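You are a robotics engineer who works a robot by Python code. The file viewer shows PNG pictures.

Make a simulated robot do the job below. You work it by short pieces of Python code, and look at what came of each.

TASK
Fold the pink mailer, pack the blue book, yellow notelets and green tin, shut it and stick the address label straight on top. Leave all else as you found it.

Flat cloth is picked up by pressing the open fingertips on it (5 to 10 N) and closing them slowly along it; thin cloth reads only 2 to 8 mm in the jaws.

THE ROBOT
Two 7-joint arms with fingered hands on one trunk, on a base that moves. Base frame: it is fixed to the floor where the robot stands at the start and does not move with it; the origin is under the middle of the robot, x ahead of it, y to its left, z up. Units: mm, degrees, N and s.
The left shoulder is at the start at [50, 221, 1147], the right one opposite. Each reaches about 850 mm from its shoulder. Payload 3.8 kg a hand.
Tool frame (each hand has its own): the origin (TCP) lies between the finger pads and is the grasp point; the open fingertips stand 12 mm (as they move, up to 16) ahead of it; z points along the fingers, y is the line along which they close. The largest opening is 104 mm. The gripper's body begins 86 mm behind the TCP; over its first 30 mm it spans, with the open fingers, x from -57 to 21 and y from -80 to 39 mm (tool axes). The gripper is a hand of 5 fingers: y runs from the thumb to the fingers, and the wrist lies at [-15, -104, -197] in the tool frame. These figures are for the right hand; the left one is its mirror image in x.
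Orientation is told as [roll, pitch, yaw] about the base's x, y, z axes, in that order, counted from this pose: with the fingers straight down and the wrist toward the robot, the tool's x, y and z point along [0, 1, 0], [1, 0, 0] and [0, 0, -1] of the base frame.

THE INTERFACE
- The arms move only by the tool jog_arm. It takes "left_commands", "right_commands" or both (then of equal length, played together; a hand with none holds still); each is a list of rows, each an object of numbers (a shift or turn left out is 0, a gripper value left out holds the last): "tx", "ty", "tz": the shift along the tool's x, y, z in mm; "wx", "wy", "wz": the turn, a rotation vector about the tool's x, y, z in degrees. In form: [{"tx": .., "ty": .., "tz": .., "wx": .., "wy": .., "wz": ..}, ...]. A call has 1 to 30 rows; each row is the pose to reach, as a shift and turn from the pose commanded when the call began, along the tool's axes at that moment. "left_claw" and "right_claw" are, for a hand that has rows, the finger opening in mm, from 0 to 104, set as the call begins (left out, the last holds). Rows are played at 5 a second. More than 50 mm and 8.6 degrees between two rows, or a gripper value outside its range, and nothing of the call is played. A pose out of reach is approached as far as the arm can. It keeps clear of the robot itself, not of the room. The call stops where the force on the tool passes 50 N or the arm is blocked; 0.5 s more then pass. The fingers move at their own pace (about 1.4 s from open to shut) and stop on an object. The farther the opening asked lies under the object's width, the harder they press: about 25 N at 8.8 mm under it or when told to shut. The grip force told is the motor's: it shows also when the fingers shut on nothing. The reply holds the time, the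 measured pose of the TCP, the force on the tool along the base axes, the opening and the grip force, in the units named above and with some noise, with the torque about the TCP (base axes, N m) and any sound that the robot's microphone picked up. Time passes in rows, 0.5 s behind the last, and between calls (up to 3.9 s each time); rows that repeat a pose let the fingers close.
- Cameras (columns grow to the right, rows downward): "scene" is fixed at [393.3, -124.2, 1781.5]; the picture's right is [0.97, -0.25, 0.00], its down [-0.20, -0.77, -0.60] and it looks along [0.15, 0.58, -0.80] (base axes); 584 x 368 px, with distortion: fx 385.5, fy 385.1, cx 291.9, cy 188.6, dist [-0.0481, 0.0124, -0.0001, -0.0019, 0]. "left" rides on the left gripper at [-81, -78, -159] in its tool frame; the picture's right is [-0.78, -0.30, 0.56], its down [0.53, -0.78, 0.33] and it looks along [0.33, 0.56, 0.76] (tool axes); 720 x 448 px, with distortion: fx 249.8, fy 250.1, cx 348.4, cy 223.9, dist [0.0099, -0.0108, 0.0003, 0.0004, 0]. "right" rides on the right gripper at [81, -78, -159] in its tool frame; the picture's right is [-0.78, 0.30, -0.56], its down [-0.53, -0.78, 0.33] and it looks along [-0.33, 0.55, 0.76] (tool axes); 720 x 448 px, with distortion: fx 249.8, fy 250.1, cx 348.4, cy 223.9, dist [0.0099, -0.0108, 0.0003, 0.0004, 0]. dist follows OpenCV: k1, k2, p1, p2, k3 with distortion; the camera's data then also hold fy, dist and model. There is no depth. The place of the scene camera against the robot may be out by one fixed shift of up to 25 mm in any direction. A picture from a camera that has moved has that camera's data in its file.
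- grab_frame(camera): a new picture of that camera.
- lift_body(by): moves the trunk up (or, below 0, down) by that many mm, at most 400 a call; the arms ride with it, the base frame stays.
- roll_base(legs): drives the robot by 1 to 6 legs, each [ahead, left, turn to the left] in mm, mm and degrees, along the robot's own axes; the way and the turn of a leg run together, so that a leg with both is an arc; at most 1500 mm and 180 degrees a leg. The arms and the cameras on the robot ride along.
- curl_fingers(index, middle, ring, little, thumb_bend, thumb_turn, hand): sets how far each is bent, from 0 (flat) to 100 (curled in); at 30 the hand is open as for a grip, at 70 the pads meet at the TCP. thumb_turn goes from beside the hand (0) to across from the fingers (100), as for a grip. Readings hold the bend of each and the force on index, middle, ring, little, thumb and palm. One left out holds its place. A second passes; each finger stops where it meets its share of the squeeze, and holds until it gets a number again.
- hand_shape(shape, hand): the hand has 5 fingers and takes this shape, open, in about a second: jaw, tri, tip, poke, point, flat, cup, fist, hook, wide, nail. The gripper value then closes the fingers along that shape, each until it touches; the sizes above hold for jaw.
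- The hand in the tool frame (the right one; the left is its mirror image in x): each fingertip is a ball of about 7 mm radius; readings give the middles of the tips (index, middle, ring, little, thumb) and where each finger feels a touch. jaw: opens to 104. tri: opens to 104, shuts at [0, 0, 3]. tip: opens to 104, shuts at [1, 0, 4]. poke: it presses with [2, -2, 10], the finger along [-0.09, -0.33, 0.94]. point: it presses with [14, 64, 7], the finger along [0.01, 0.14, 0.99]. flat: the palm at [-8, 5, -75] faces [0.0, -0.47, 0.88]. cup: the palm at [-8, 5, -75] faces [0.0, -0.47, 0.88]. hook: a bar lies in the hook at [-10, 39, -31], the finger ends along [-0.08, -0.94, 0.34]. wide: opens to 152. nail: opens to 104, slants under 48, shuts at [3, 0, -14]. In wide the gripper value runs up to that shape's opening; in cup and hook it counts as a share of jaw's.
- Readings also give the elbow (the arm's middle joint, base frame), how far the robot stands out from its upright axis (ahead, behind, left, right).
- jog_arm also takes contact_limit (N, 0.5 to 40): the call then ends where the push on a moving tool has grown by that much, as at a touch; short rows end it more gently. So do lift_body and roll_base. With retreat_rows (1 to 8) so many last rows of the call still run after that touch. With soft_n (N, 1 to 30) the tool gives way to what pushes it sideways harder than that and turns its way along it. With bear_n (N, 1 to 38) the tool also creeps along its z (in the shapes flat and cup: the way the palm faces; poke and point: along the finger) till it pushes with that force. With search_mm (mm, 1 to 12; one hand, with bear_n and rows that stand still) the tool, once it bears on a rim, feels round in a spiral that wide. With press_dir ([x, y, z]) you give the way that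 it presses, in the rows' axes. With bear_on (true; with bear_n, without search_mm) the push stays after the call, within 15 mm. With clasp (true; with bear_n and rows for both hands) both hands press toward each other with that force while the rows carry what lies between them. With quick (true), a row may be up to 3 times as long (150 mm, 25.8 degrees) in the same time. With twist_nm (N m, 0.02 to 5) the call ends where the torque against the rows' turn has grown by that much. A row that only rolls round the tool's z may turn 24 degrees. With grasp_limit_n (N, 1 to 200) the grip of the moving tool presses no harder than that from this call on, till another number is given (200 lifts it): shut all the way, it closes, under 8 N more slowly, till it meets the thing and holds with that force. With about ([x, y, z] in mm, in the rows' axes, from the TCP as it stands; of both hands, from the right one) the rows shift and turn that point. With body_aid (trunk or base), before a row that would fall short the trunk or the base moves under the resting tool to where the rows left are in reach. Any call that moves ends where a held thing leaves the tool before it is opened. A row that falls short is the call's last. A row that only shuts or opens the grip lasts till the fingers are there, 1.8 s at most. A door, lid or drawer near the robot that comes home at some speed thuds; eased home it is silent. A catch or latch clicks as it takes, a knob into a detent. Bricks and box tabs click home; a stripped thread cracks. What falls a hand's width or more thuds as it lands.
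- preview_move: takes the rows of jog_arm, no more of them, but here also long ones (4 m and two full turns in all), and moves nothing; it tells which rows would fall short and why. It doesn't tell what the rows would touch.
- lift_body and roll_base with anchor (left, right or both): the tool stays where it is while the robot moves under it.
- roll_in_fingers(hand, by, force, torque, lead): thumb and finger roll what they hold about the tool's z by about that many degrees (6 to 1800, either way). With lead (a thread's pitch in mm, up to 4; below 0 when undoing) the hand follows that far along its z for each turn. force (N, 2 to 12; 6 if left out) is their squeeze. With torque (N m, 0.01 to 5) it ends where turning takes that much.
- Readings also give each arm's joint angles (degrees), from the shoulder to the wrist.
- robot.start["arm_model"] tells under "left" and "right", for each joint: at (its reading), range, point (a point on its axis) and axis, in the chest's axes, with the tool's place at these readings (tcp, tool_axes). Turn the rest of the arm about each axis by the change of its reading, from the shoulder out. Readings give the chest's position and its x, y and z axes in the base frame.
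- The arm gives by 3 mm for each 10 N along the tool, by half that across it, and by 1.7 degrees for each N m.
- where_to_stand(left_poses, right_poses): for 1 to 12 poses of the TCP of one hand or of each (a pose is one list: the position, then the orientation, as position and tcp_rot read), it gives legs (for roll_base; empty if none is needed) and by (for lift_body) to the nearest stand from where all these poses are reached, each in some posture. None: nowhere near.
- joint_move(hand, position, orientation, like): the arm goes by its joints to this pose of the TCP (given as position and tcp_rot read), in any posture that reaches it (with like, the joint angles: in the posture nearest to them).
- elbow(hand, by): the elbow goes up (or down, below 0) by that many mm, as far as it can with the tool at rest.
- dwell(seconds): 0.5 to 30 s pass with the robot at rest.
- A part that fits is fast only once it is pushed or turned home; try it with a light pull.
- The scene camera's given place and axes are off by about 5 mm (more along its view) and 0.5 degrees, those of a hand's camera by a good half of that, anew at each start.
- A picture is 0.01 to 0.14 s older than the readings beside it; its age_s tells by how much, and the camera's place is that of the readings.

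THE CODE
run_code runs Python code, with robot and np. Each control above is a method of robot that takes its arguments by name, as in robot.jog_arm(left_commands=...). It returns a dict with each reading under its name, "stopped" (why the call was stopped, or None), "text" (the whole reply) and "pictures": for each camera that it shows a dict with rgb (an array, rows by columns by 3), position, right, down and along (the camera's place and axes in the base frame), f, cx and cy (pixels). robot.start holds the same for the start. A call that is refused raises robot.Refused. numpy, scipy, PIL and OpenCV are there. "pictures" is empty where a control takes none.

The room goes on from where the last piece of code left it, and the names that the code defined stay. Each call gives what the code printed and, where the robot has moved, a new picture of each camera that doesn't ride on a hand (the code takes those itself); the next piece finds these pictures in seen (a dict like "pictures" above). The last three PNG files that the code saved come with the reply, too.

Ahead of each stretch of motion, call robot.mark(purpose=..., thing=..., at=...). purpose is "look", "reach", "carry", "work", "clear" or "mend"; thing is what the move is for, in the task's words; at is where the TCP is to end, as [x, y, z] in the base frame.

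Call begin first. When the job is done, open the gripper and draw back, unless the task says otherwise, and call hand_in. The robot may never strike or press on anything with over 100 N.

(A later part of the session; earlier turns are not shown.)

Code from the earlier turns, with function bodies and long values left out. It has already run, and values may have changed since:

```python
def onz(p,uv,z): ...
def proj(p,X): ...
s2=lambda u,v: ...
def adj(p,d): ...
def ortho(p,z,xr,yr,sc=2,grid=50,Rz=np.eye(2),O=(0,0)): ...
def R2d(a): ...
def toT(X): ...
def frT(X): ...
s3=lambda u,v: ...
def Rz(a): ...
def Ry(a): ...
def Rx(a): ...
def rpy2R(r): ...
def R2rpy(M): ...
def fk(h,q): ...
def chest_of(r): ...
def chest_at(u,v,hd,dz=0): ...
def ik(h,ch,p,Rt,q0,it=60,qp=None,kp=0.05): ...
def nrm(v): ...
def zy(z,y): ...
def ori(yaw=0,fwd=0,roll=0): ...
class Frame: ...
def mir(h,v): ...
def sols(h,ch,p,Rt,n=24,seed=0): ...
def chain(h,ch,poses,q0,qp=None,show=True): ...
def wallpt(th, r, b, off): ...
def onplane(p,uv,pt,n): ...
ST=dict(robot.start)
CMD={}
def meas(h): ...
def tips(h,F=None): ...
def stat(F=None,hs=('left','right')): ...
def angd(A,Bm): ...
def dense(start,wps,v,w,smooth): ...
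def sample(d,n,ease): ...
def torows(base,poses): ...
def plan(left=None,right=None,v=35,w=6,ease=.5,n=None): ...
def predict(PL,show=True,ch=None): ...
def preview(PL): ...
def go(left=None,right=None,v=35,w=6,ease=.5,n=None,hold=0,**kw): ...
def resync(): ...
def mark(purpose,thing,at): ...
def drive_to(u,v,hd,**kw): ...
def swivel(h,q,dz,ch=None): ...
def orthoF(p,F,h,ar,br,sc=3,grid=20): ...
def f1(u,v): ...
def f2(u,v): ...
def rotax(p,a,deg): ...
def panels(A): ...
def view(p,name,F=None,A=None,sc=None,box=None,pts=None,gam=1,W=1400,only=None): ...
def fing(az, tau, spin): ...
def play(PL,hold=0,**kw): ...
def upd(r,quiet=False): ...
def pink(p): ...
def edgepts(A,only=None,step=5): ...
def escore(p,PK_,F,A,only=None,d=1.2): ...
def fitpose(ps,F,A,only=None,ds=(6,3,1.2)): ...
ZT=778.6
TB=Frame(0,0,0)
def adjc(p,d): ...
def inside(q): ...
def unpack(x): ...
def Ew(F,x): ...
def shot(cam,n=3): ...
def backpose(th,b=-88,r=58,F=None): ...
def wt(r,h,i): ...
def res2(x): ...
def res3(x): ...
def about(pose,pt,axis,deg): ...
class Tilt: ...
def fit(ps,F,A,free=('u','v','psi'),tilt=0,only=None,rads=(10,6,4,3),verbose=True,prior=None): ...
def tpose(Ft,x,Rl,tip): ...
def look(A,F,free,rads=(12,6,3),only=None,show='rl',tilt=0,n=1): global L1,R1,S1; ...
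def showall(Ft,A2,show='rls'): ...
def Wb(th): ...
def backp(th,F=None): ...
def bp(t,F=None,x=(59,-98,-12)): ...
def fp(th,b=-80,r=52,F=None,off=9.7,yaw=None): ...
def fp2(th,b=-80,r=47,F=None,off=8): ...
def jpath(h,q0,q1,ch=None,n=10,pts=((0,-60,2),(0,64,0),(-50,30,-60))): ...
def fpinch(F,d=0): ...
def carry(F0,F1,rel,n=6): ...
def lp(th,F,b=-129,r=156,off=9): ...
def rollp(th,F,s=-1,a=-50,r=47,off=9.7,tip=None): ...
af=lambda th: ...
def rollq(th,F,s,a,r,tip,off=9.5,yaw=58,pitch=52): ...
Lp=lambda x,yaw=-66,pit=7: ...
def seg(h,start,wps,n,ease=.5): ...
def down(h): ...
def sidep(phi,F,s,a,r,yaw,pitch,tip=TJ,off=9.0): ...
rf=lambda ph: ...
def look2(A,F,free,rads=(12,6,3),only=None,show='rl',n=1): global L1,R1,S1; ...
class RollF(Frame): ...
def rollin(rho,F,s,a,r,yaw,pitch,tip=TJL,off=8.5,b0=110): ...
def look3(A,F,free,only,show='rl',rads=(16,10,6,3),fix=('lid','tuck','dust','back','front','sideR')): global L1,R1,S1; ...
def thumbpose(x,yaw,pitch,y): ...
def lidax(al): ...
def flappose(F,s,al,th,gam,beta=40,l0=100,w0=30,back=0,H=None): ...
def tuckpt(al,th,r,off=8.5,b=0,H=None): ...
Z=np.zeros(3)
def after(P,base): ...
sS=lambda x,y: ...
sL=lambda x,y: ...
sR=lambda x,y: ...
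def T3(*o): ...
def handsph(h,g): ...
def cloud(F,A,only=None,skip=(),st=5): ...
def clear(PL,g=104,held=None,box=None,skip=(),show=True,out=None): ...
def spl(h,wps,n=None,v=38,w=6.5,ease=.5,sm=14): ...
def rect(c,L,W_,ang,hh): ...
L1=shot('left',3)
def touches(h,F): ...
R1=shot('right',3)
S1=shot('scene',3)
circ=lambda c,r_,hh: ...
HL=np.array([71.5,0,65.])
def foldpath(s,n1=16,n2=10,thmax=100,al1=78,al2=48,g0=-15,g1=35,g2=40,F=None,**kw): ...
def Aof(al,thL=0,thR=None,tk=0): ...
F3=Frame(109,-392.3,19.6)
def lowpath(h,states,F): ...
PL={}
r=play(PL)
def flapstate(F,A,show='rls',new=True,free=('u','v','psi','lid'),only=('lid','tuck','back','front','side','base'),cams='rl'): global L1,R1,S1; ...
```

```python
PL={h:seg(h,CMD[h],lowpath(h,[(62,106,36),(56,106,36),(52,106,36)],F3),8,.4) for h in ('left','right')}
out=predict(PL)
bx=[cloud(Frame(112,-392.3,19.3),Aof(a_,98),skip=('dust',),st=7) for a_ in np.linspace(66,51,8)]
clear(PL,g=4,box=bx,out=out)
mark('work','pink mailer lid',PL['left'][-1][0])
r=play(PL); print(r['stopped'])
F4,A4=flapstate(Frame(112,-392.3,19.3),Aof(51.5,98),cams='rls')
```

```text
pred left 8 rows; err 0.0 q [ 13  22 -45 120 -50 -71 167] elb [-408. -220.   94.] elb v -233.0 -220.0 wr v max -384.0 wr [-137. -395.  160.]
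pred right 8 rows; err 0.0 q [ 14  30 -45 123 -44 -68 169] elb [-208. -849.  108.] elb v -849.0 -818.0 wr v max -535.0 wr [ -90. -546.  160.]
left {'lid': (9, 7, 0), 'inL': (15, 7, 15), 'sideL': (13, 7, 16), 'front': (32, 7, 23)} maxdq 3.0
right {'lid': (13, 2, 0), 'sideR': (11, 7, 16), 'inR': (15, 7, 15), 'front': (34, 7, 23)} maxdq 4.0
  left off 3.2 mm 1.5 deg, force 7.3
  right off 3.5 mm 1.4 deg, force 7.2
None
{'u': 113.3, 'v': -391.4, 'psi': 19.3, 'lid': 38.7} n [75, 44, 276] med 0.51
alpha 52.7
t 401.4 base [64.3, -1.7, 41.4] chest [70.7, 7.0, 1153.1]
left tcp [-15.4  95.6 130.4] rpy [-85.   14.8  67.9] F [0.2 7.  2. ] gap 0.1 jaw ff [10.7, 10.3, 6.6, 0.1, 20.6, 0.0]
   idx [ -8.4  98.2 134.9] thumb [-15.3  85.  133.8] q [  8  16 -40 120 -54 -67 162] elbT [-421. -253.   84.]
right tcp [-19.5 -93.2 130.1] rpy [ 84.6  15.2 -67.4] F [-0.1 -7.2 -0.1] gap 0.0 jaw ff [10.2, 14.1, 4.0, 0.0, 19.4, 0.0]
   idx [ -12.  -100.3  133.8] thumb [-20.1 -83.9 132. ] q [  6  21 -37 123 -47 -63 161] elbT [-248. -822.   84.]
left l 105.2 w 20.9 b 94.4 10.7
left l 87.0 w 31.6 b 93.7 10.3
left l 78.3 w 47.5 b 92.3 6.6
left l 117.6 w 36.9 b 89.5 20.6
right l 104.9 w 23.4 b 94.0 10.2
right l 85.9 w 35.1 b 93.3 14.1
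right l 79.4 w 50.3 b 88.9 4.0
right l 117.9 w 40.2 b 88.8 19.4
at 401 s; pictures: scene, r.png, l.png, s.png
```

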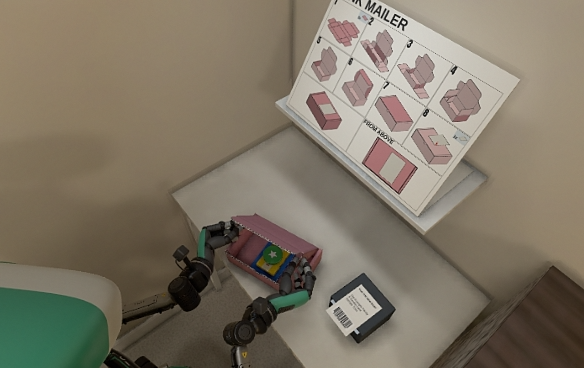

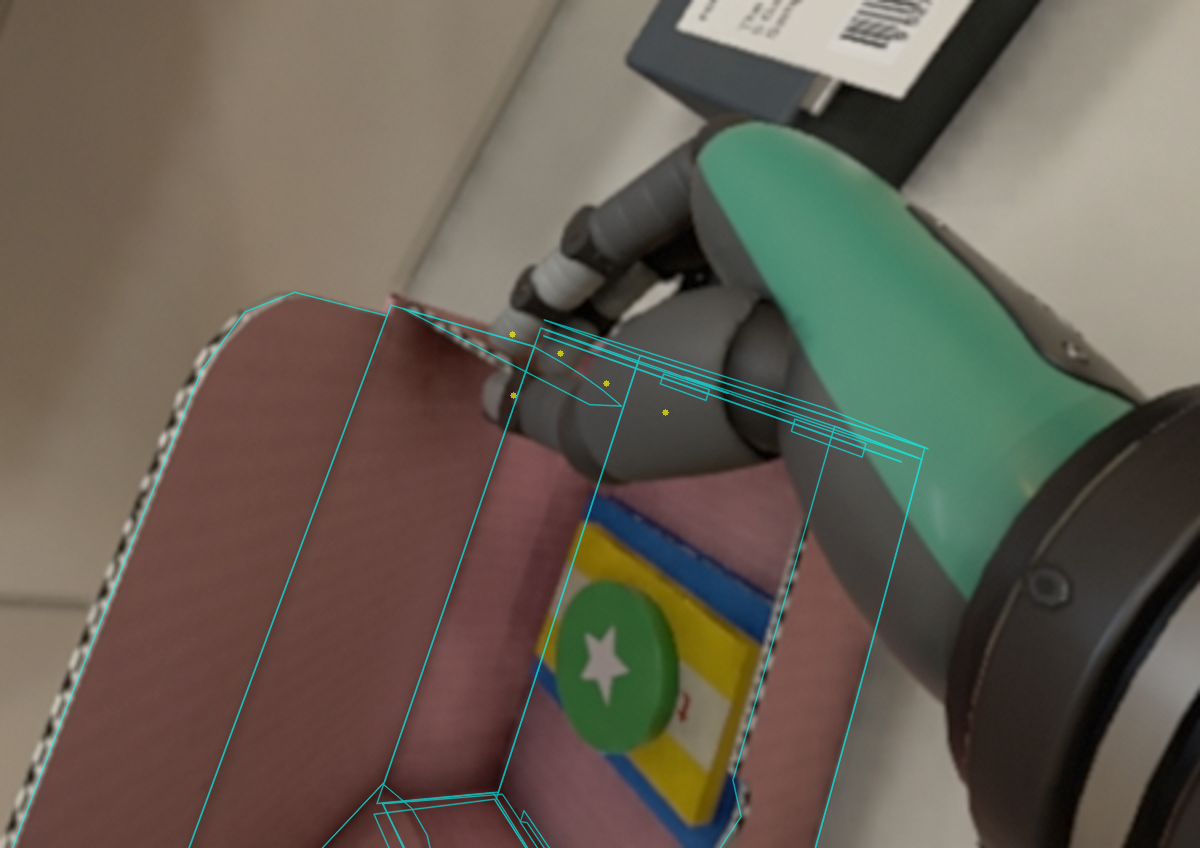

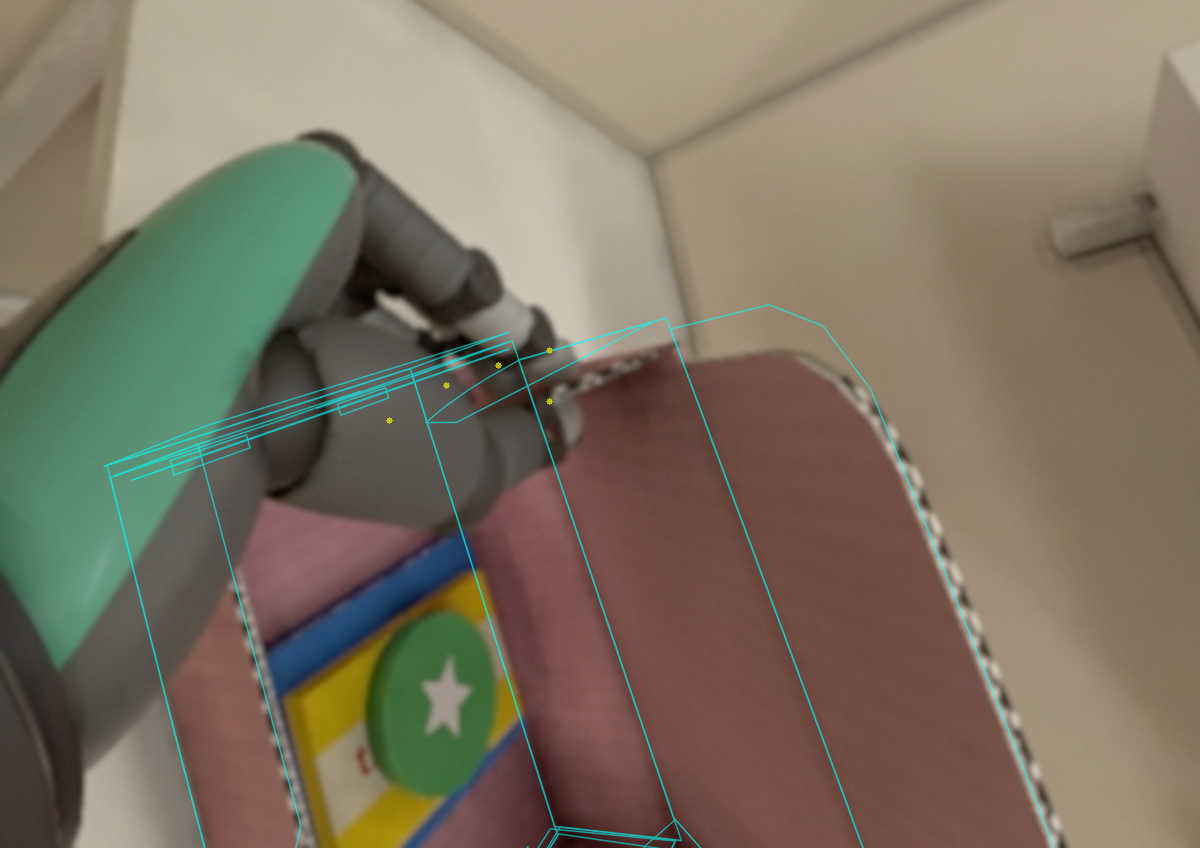

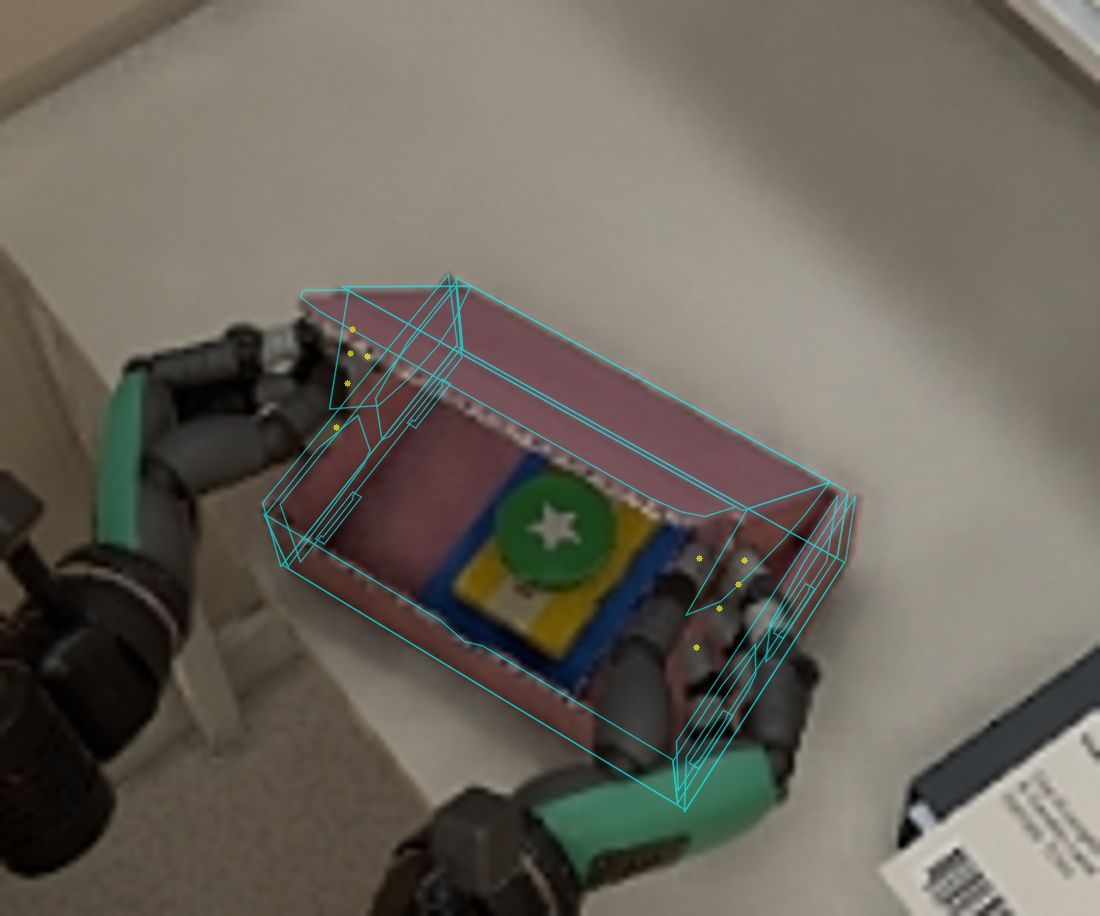

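```python
B=Frame(112.5,-392.0,19.3)
LW={}
l,n=lidax(52)
for h,s in (('left',1),('right',-1)):
    p,Rm=meas(h); x=B.inv(p+3.5*Rm[:,2])-HL; LW[h]=dict(l0=float(x@l),w0=float(-x@n),back=3.5); print(h,x@l,-x@n,s*x[1])
PL1={h:seg(h,CMD[h],lowpath(h,[(49,99,36),(46.5,88,36)],B),6,.4) for h in ('left','right')}
out=predict(PL1); clear(PL1,g=4,box=cloud(B,Aof(46.5,86),skip=('dust',),st=5),out=out)
e0=PL1['left'][-1]
l,n=lidax(46.5); mz0=B.R@(np.cos(np.radians(40))*l-np.sin(np.radians(40))*n)
T40=np.array([0.5,-27,3.5])
w1=(e0[0]+mz0*42+B.R@[0,3,4],e0[1])
w2=B.pose((-95,135,175),ori(12,55,-45),Z)
w3=B.pose((-72,95,250),ori(-8,20,-8),Z)
w4=B.pose(tuckpt(46.5,0,47,off=24,b=-22)+[0,0,12],ori(-8,10),T40)
w5=B.pose(tuckpt(46.5,0,47,off=16,b=-22),ori(-8,10),T40)
rowsL=spl(e0,[w1,w2,w3,w4,w5],v=26,w=6.5,sm=8)
o=predict({'left':PL1['left']+rowsL}); Q,E,W=o['left']; k=6
clear({'left':rowsL},g=38,box=cloud(B,Aof(46.5,86),st=5),out={'left':(Q[k:],E[k:],W[k:])})
print(np.round(Q[k::3]))
```

```text
left 102.2609818428158 25.139916534849373 94.59499282377236
right 104.60548353186566 28.665269596694447 91.44934221608905
pred left 6 rows; err 0.0 q [  7  32 -39 122 -51 -52 162] elb [-448. -185.  110.] elb v -243.0 -185.0 wr v max -342.0 wr [-159. -342.  133.]
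pred right 6 rows; err 0.0 q [  5  36 -36 123 -48 -46 163] elb [-232. -890.  122.] elb v -890.0 -835.0 wr v max -553.0 wr [ -73. -602.  133.]
left {'lid': (3, 0, 0), 'inL': (9, 2, 15), 'sideL': (8, 4, 15), 'tuck': (37, 0, 20), 'front': (32, 0, 23)} maxdq 3.0
right {'printer': (31, 5, 13), 'label': (17, 5, 17), 'lid': (6, 0, 0), 'inR': (8, 2, 15), 'sideR': (7, 3, 15), 'front': (34, 0, 23)} maxdq 3.0
pred left 35 rows; err 21.4 q [  65   13  -54  110   19 -101   54] elb [-195. -203.  224.] elb v -243.0 -54.0 wr v max -256.0 wr [ -33. -435.  394.]
left {'wallL': (9, 15, 29), 'dustL': (11, 0, 10), 'sideL': (18, 0, 15), 'tuck': (8, 28, 18)} maxdq 23.0
[[   5.   33.  -39.  124.  -52.  -53.  162.]
 [   0.   37.  -40.  130.  -57.  -54.  161.]
 [   0.   45.  -40.  132.  -62.  -51.  157.]
 [   0.   54.  -40.  134.  -68.  -48.  151.]
 [   0.   65.  -38.  136.  -74.  -44.  146.]
 [  11.   71.  -36.  144.  -37.  -41.  112.]
 [  31.   48.  -30.  144.   18.  -71.   58.]
 [  52.   34.  -40.  135.   24.  -96.   54.]
 [  62.   21.  -49.  120.   21. -101.   53.]
 [  66.   13.  -53.  109.   20. -101.   53.]]
at 401 s; pictures: none, as the robot has not moved
```

```python
import itertools
CLb=cloud(B,Aof(46.5,86),st=6)
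ch=chest_of(ST); qs=o['left'][0][5]
def evalpath(h,rows,q,g,CLx):
    S=handsph(h,g); emax=-1e9; dmin=1e9; me=0; j4=0
    for i,(p,Rm) in enumerate(rows):
        q,e,pp=ik(h,ch,p,Rm,q,8); me=max(me,*e); emax=max(emax,TB.inv(pp[3])[1]); j4=max(j4,q[3])
        if i>1: d,_=CLx[0].query(p+S[:,:3]@Rm.T); dmin=min(dmin,(d-S[:,3]-1.5)[:].min() if i<len(rows)-3 else 99)
    return emax,dmin,me,j4,q
res=[]
for (a2,b2,h2),o2,(a3,b3,h3),o3 in itertools.product([(-62,135,165),(-75,120,175)],[(12,55,-45),(0,55,-25),(20,45,-35),(25,35,-50)],[(-45,115,245),(-75,70,245)],[(0,25,-8),(15,25,-20)]):
    w2=B.pose((a2,b2,h2),ori(*o2),Z); w3=B.pose((a3,b3,h3),ori(*o3),Z)
    rows=spl(e0,[w1,w2,w3,w4,w5],n=16,v=26,w=6.5,sm=8)
    ev=evalpath('left',rows,qs,38,CLb); res.append((round(ev[0]),round(ev[1]),round(ev[2],1),round(ev[3]),(a2,b2,h2),o2,(a3,b3,h3),o3))
for x in sorted(res)[:14]: print(x)
```

```text
(-93, 14, np.float64(10.2), 144, (-75, 120, 175), (20, 45, -35), (-75, 70, 245), (15, 25, -20))
(-92, 11, np.float64(11.5), 144, (-75, 120, 175), (20, 45, -35), (-75, 70, 245), (0, 25, -8))
(-91, 16, np.float64(2.3), 144, (-75, 120, 175), (20, 45, -35), (-45, 115, 245), (15, 25, -20))
(-86, 16, np.float64(6.2), 144, (-62, 135, 165), (20, 45, -35), (-75, 70, 245), (15, 25, -20))
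(-84, 15, np.float64(7.5), 144, (-62, 135, 165), (20, 45, -35), (-75, 70, 245), (0, 25, -8))
(-83, 16, np.float64(0.0), 144, (-62, 135, 165), (20, 45, -35), (-45, 115, 245), (15, 25, -20))
(-81, 16, np.float64(5.7), 144, (-75, 120, 175), (20, 45, -35), (-45, 115, 245), (0, 25, -8))
(-78, 12, np.float64(10.9), 144, (-75, 120, 175), (25, 35, -50), (-75, 70, 245), (15, 25, -20))
(-77, 16, np.float64(0.0), 144, (-62, 135, 165), (20, 45, -35), (-45, 115, 245), (0, 25, -8))
(-75, 10, np.float64(12.6), 144, (-75, 120, 175), (25, 35, -50), (-75, 70, 245), (0, 25, -8))
(-75, 16, np.float64(7.1), 144, (-75, 120, 175), (25, 35, -50), (-45, 115, 245), (15, 25, -20))
(-73, 15, np.float64(7.5), 144, (-62, 135, 165), (25, 35, -50), (-75, 70, 245), (15, 25, -20))
(-72, 10, np.float64(12.6), 144, (-75, 120, 175), (12, 55, -45), (-75, 70, 245), (15, 25, -20))
(-69, 14, np.float64(6.7), 144, (-62, 135, 165), (25, 35, -50), (-75, 70, 245), (0, 25, -8))
at 401 s; pictures: none, as the robot has not moved
```

```python
e0=PL1['right'][-1]
w1=(e0[0]+mz0*42+B.R@[0,-3,4],e0[1])
w2=B.pose((-62,-135,168),ori(-15,45,32),Z)
w3=B.pose((-48,-110,246),ori(0,25,12),Z)
T40=np.array([0,-27,3.5])
w4=B.pose(tuckpt(46.5,0,47,off=24,b=10)+[0,0,12],ori(10,10),T40)
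w5=B.pose(tuckpt(46.5,0,47,off=17,b=22),ori(10,10),T40)
rowsR=spl(e0,[w1,w2,w3,w4,w5],v=26,w=6.5,sm=8)
o=predict({'right':PL1['right']+rowsR}); Q,E,W=o['right']; k=6
clear({'right':rowsR},g=38,box=CLb,out={'right':(Q[k:],E[k:],W[k:])})
print(np.round(Q[k::3]),len(rowsR))
# distance between the two hands over the later tuck poses
SL=handsph('left',4); XL=PL1['left'][-1][0]+SL[:,:3]@PL1['left'][-1][1].T
for th,rr,pit in ((0,46,10),(40,41,8),(75,36,6),(108,32,5)):
    p,Rm=B.pose(tuckpt(46.5,th,rr,b=22),ori(10,pit),T40); S=handsph('right',38); X=p+S[:,:3]@Rm.T
    D=np.linalg.norm(X[:,None]-XL[None],axis=2)-S[:,3:4]-SL[None,:,3]; i,j=np.unravel_index(D.argmin(),D.shape)
    ct=cloud(B,Aof(46.5,86,tk=th),only=('tuck',)); d,_=ct[0].query(XL)
    print(th,'hands',D.min().round(),i,j,'tuck to left hand',(d-SL[:,3]-1.5).min().round(),(d-SL[:,3]).argmin())
```

```text
pred right 32 rows; err 0.0 q [ 71  23 -59 113  30 -93  56] elb [ -18. -752.  257.] elb v -982.0 -752.0 wr v max -453.0 wr [ -25. -453.  394.]
right {'printer': (30, 0, 16), 'label': (19, 0, 17), 'dustR': (11, 0, 10), 'sideR': (18, 0, 15), 'tuck': (9, 25, 18)} maxdq 19.0
[[  3.  37. -35. 125. -48. -46. 163.]
 [ -2.  42. -35. 131. -51. -48. 161.]
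 [  1.  49. -36. 133. -49. -49. 149.]
 [  6.  57. -37. 136. -45. -48. 135.]
 [ 11.  65. -39. 138. -40. -47. 119.]
 [ 33.  67. -41. 143.   0. -56.  86.]
 [ 57.  50. -46. 135.  29. -79.  63.]
 [ 68.  33. -54. 122.  31. -90.  57.]
 [ 72.  24. -58. 113.  32. -93.  55.]] 26
0 hands 89.0 27 27 tuck to left hand 30.0 0
40 hands 65.0 27 27 tuck to left hand 27.0 20
75 hands 51.0 27 27 tuck to left hand 5.0 20
108 hands 48.0 27 27 tuck to left hand -3.0 19
at 401 s; pictures: none, as the robot has not moved
```

```python
mark('work','pink mailer lid',PL1['left'][-1][0])
r=play(PL1); print(r['stopped']); stat(B)
F4,A4=flapstate(B,Aof(47,88),cams='rls',show='rs')
```

```text
left off 2.1 mm 1.1 deg, force 3.6
  right off 2.8 mm 1.2 deg, force 3.3
None
t 402.9 base [64.3, -1.7, 41.4] chest [70.7, 5.9, 1151.3]
left tcp [-19.6 101.3 123.9] rpy [-83.9   2.7  53.9] F [1.9 1.1 2.8] gap 0.1 jaw ff [22.0, 5.6, 0.0, 0.0, 24.5, 0.0]
   idx [-12.7 101.1 129.2] thumb [-24.8  88.2 126.9] q [  1  24 -33 122 -53 -47 155] elbT [-463. -225.   93.]
right tcp [ -23.9 -102.3  123.3] rpy [ 84.    2.4 -53.9] F [ 0.2 -2.8  1.7] gap 0.0 jaw ff [8.8, 13.1, 3.2, 0.0, 21.4, 0.0]
   idx [ -15.4 -106.5  128.9] thumb [-26.1 -91.2 124.4] q [ -1  27 -28 123 -47 -40 153] elbT [-273. -861.  100.]
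{'u': 111.2, 'v': -392.9, 'psi': 19.7, 'lid': 42.9} n [105, 53, 301] med 0.50
alpha 48.5
t 402.9 base [64.3, -1.7, 41.4] chest [70.7, 5.9, 1151.3]
left tcp [-17.3 101.8 123.9] rpy [-83.9   2.7  53.5] F [1.9 1.1 2.8] gap 0.1 jaw ff [22.0, 5.6, 0.0, 0.0, 24.5, 0.0]
   idx [-10.4 101.6 129.2] thumb [-22.5  88.8 126.9] q [  1  24 -33 122 -53 -47 155] elbT [-463. -225.   93.]
right tcp [ -23.1 -101.7  123.3] rpy [ 84.    2.4 -54.3] F [ 0.2 -2.8  1.7] gap 0.0 jaw ff [8.8, 13.1, 3.2, 0.0, 21.4, 0.0]
   idx [ -14.7 -105.9  128.9] thumb [-25.2 -90.6 124.4] q [ -1  27 -28 123 -47 -40 153] elbT [-273. -861.  100.]
left l 103.0 w 18.4 b 99.0 22.0
left l 85.4 w 30.5 b 99.2 5.6
left l 117.9 w 38.5 b 96.4 24.5
right l 104.0 w 23.3 b 100.6 8.8
right l 85.2 w 34.1 b 101.3 13.1
right l 80.3 w 50.6 b 101.9 3.2
right l 117.0 w 40.6 b 98.3 21.4
at 403 s; pictures: scene, r.png, s.png
```

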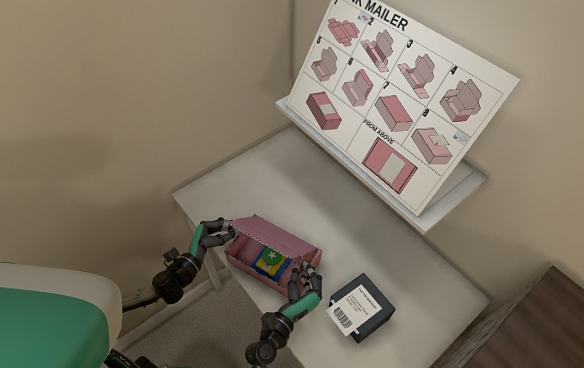

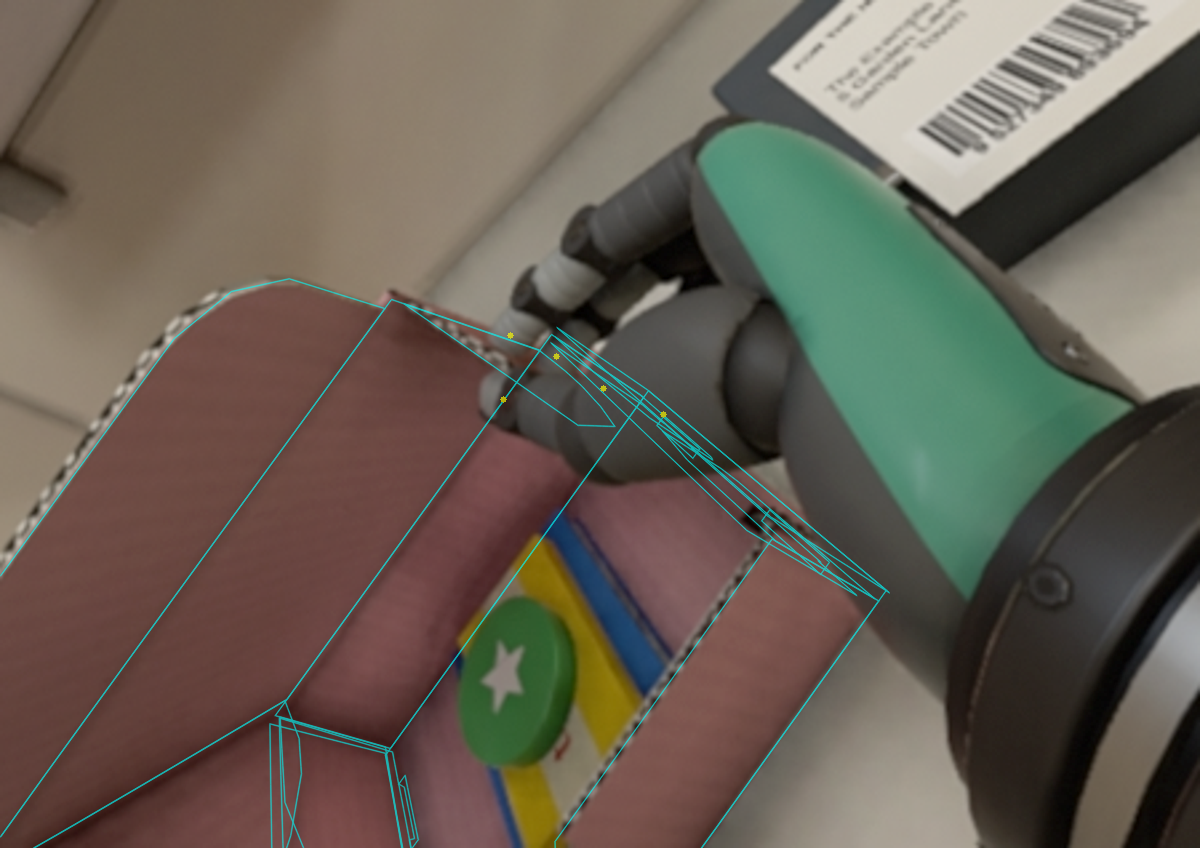

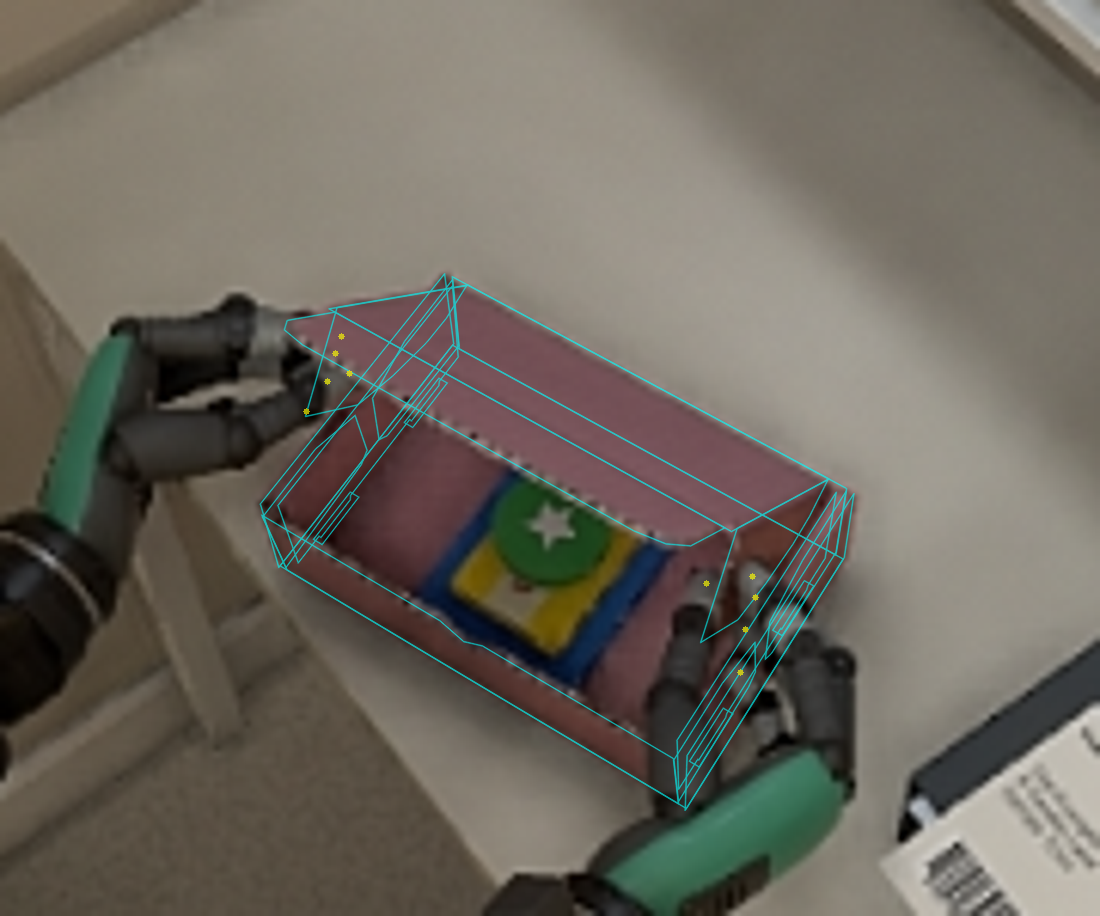

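```python
B=Frame(111.5,-392.6,19.6); AL=48.5
e0=CMD['right']
w1=(e0[0]+mz0*42+B.R@[0,-2,5],e0[1])
w2=B.pose((-62,-135,170),ori(-15,45,32),Z)
w3=B.pose((-48,-110,250),ori(0,25,12),Z)
w4=B.pose(tuckpt(AL,0,46,off=26,b=10)+[0,0,14],ori(10,10),T40)
w5=B.pose(tuckpt(AL,0,46,off=19,b=22),ori(10,10),T40)
rowsR=spl(e0,[w1,w2,w3,w4,w5],n=27,v=26,w=6.5,sm=8)
res=clear({'right':[e0]+rowsR},g=38,box=cloud(B,Aof(AL,86),st=6))
mark('reach','pink mailer tuck flap',w5[0])
r=play({'right':[e0]*2+rowsR},right_claw=38); print(r['stopped'])
F4,A4=flapstate(B,Aof(49,86),cams='rls',show='rls')
```

```text
pred right 28 rows; err 0.0 q [ 71  22 -57 111  30 -93  54] elb [ -19. -747.  253.] elb v -980.0 -747.0 wr v max -452.0 wr [ -19. -452.  399.]
right {'printer': (28, 0, 13), 'label': (17, 0, 17), 'dustR': (10, 1, 10), 'sideR': (16, 0, 15), 'tuck': (11, 27, 18)} maxdq 19.0
  right off 1.7 mm 0.3 deg, force 1.0
None
{'u': 114.0, 'v': -404.4, 'psi': 14.7, 'lid': 44.4} n [96, 43, 104] med 1.56
alpha 47.0
t 410.1 base [64.2, -1.7, 41.4] chest [70.7, 6.2, 1151.3]
left tcp [-26.8 109.2 122.7] rpy [-84.1   2.9  57.4] F [ 0.2 -1.   2.6] gap 0.1 jaw ff [8.1, 3.7, 0.0, 0.1, 12.7, 0.1]
   idx [-20.8 110.1 129.2] thumb [-29.4 100.2 122.8] q [  1  24 -33 122 -52 -46 155] elbT [-464. -221.   93.]
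right tcp [-12.5  37.7 221.4] rpy [ -0.1 -10.3  14.8] F [ 1.  -0.3  0.1] gap 37.8 jaw ff [0.0, 0.0, 0.1, 0.0, 0.1, 0.1]
   idx [ 11.5  50.2 221.8] thumb [-37.7  31.1 213.7] q [ 71  22 -58 112  30 -93  54] elbT [ -17. -748.  255.]
left l 111.3 w 25.3 b 105.2 8.1
left l 96.9 w 38.4 b 105.9 3.7
left l 111.4 w 33.5 b 103.7 12.7
at 410 s; pictures: scene, r.png, l.png, s.png
```

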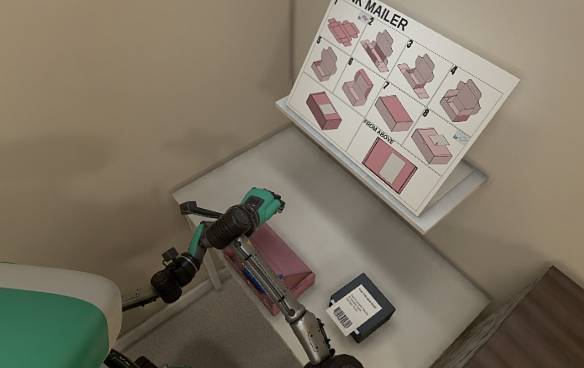

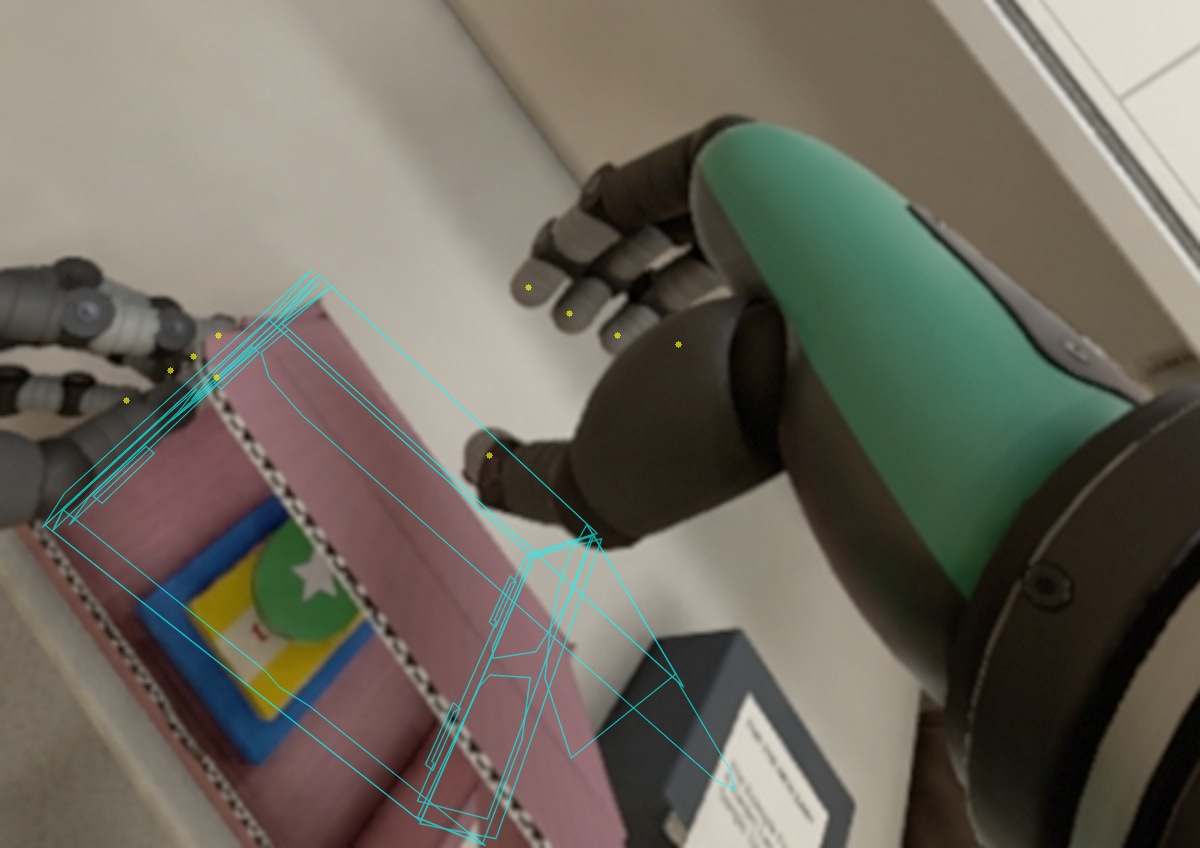

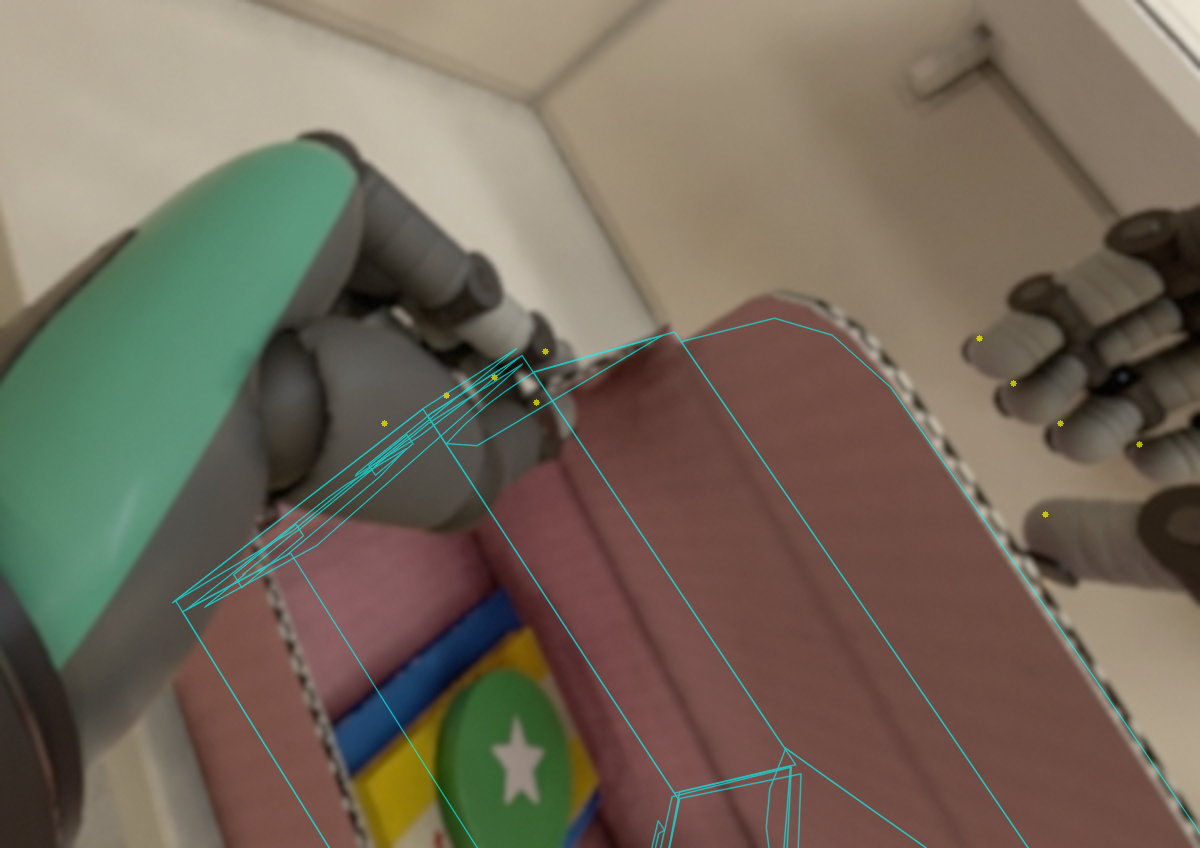

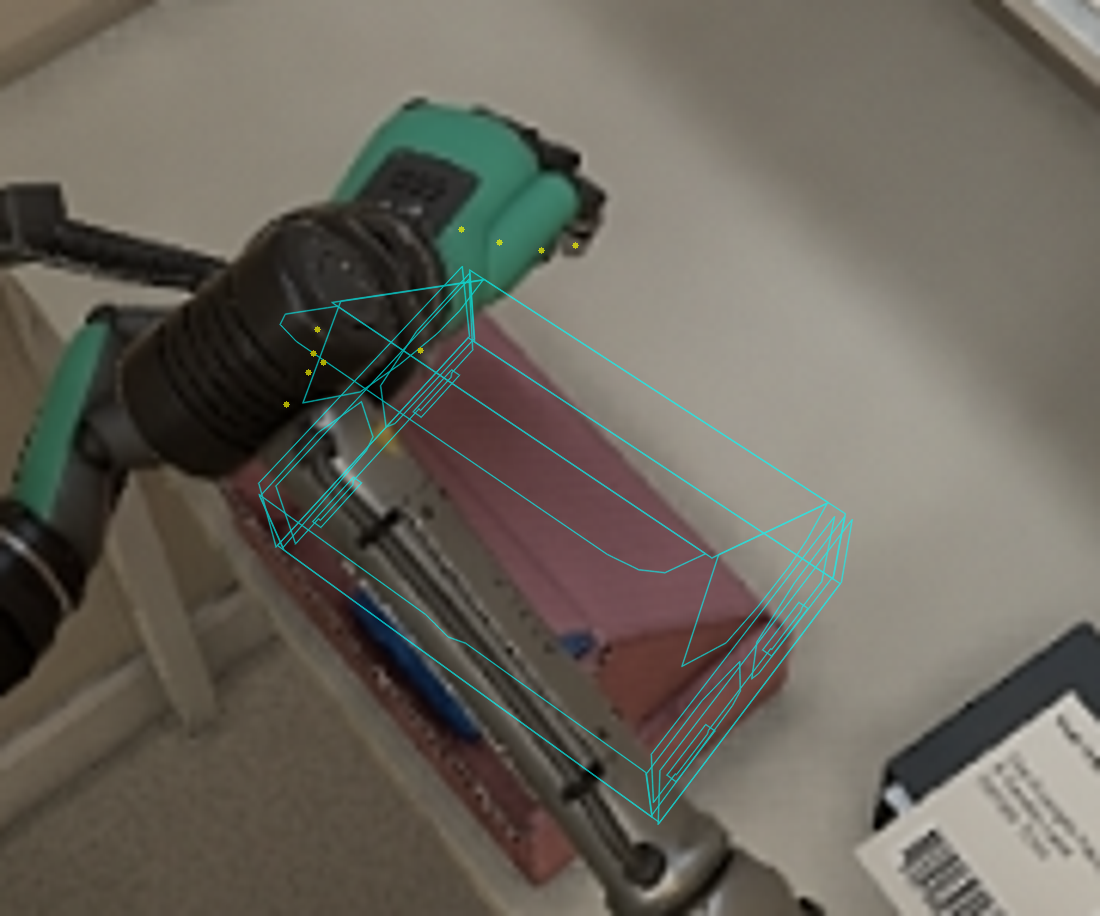

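```python
cS=proj(S1,F4.o+[0,0,70])[0]
bx=(int(cS[0]-90),int(cS[1]-80)); sc=1100/180
g=lambda x,y:(bx[0]+(x+.5)/sc-.5,bx[1]+(y+.5)/sc-.5)
print('FR bottom',TB.inv(onz(S1,g(538,886),ZT)).round(1),'hinge R',TB.inv(onz(S1,g(765,617),ZT+65)).round(1),'hinge pt',TB.inv(onz(S1,g(485,312),ZT+65)).round(1))
for F0 in (Frame(80,-408,1),Frame(76,-405,-1)):
    F_,A_,Ft=fit([R1,L1,S1],F0,Aof(48.5,86),('u','v','psi','lid'),rads=(14,10,6,4,3),only=('lid','tuck','back','front','side','base'))
F4,A4=flapstate(F_,A_,cams='rls',show='rls',new=False,free=('u','v','psi','lid','tuck','front'))
```

```text
FR bottom [  16.9 -517.7   -0. ] hinge R [ 150.9 -504.2   65. ] hinge pt [ 148.2 -307.1   65. ]
{'u': 81.8, 'v': -407.5, 'psi': 0.8, 'lid': 43.2} n [209, 62, 276] med 1.22
{'u': 81.8, 'v': -407.6, 'psi': 0.8, 'lid': 43.2} n [209, 62, 275] med 1.22
{'u': 80.7, 'v': -407.6, 'psi': 1.6, 'lid': 42.6, 'tuck': 1.6, 'front': 597.8} n [213, 48, 320] med 0.93
alpha 48.8
t 410.1 base [64.2, -1.7, 41.4] chest [70.7, 6.2, 1151.3]
left tcp [-17.5 102.6 122.7] rpy [-84.1   2.9  70.5] F [ 0.4 -1.   2.6] gap 0.1 jaw ff [8.1, 3.7, 0.0, 0.1, 12.7, 0.1]
   idx [-11.9 104.8 129.2] thumb [-18.1  93.2 122.8] q [  1  24 -33 122 -52 -46 155] elbT [-464. -221.   93.]
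right tcp [ 12.6  36.2 221.4] rpy [ -0.1 -10.3  27.9] F [ 1.  -0.   0.1] gap 37.8 jaw ff [0.0, 0.0, 0.1, 0.0, 0.1, 0.1]
   idx [ 33.2  53.8 221.8] thumb [-10.4  24.  213.7] q [ 71  22 -58 112  30 -93  54] elbT [ -17. -748.  255.]
left l 103.8 w 21.2 b 99.6 8.1
left l 89.2 w 33.9 b 100.3 3.7
left l 103.3 w 29.0 b 96.8 12.7
at 410 s; pictures: r.png, l.png, s.png
```

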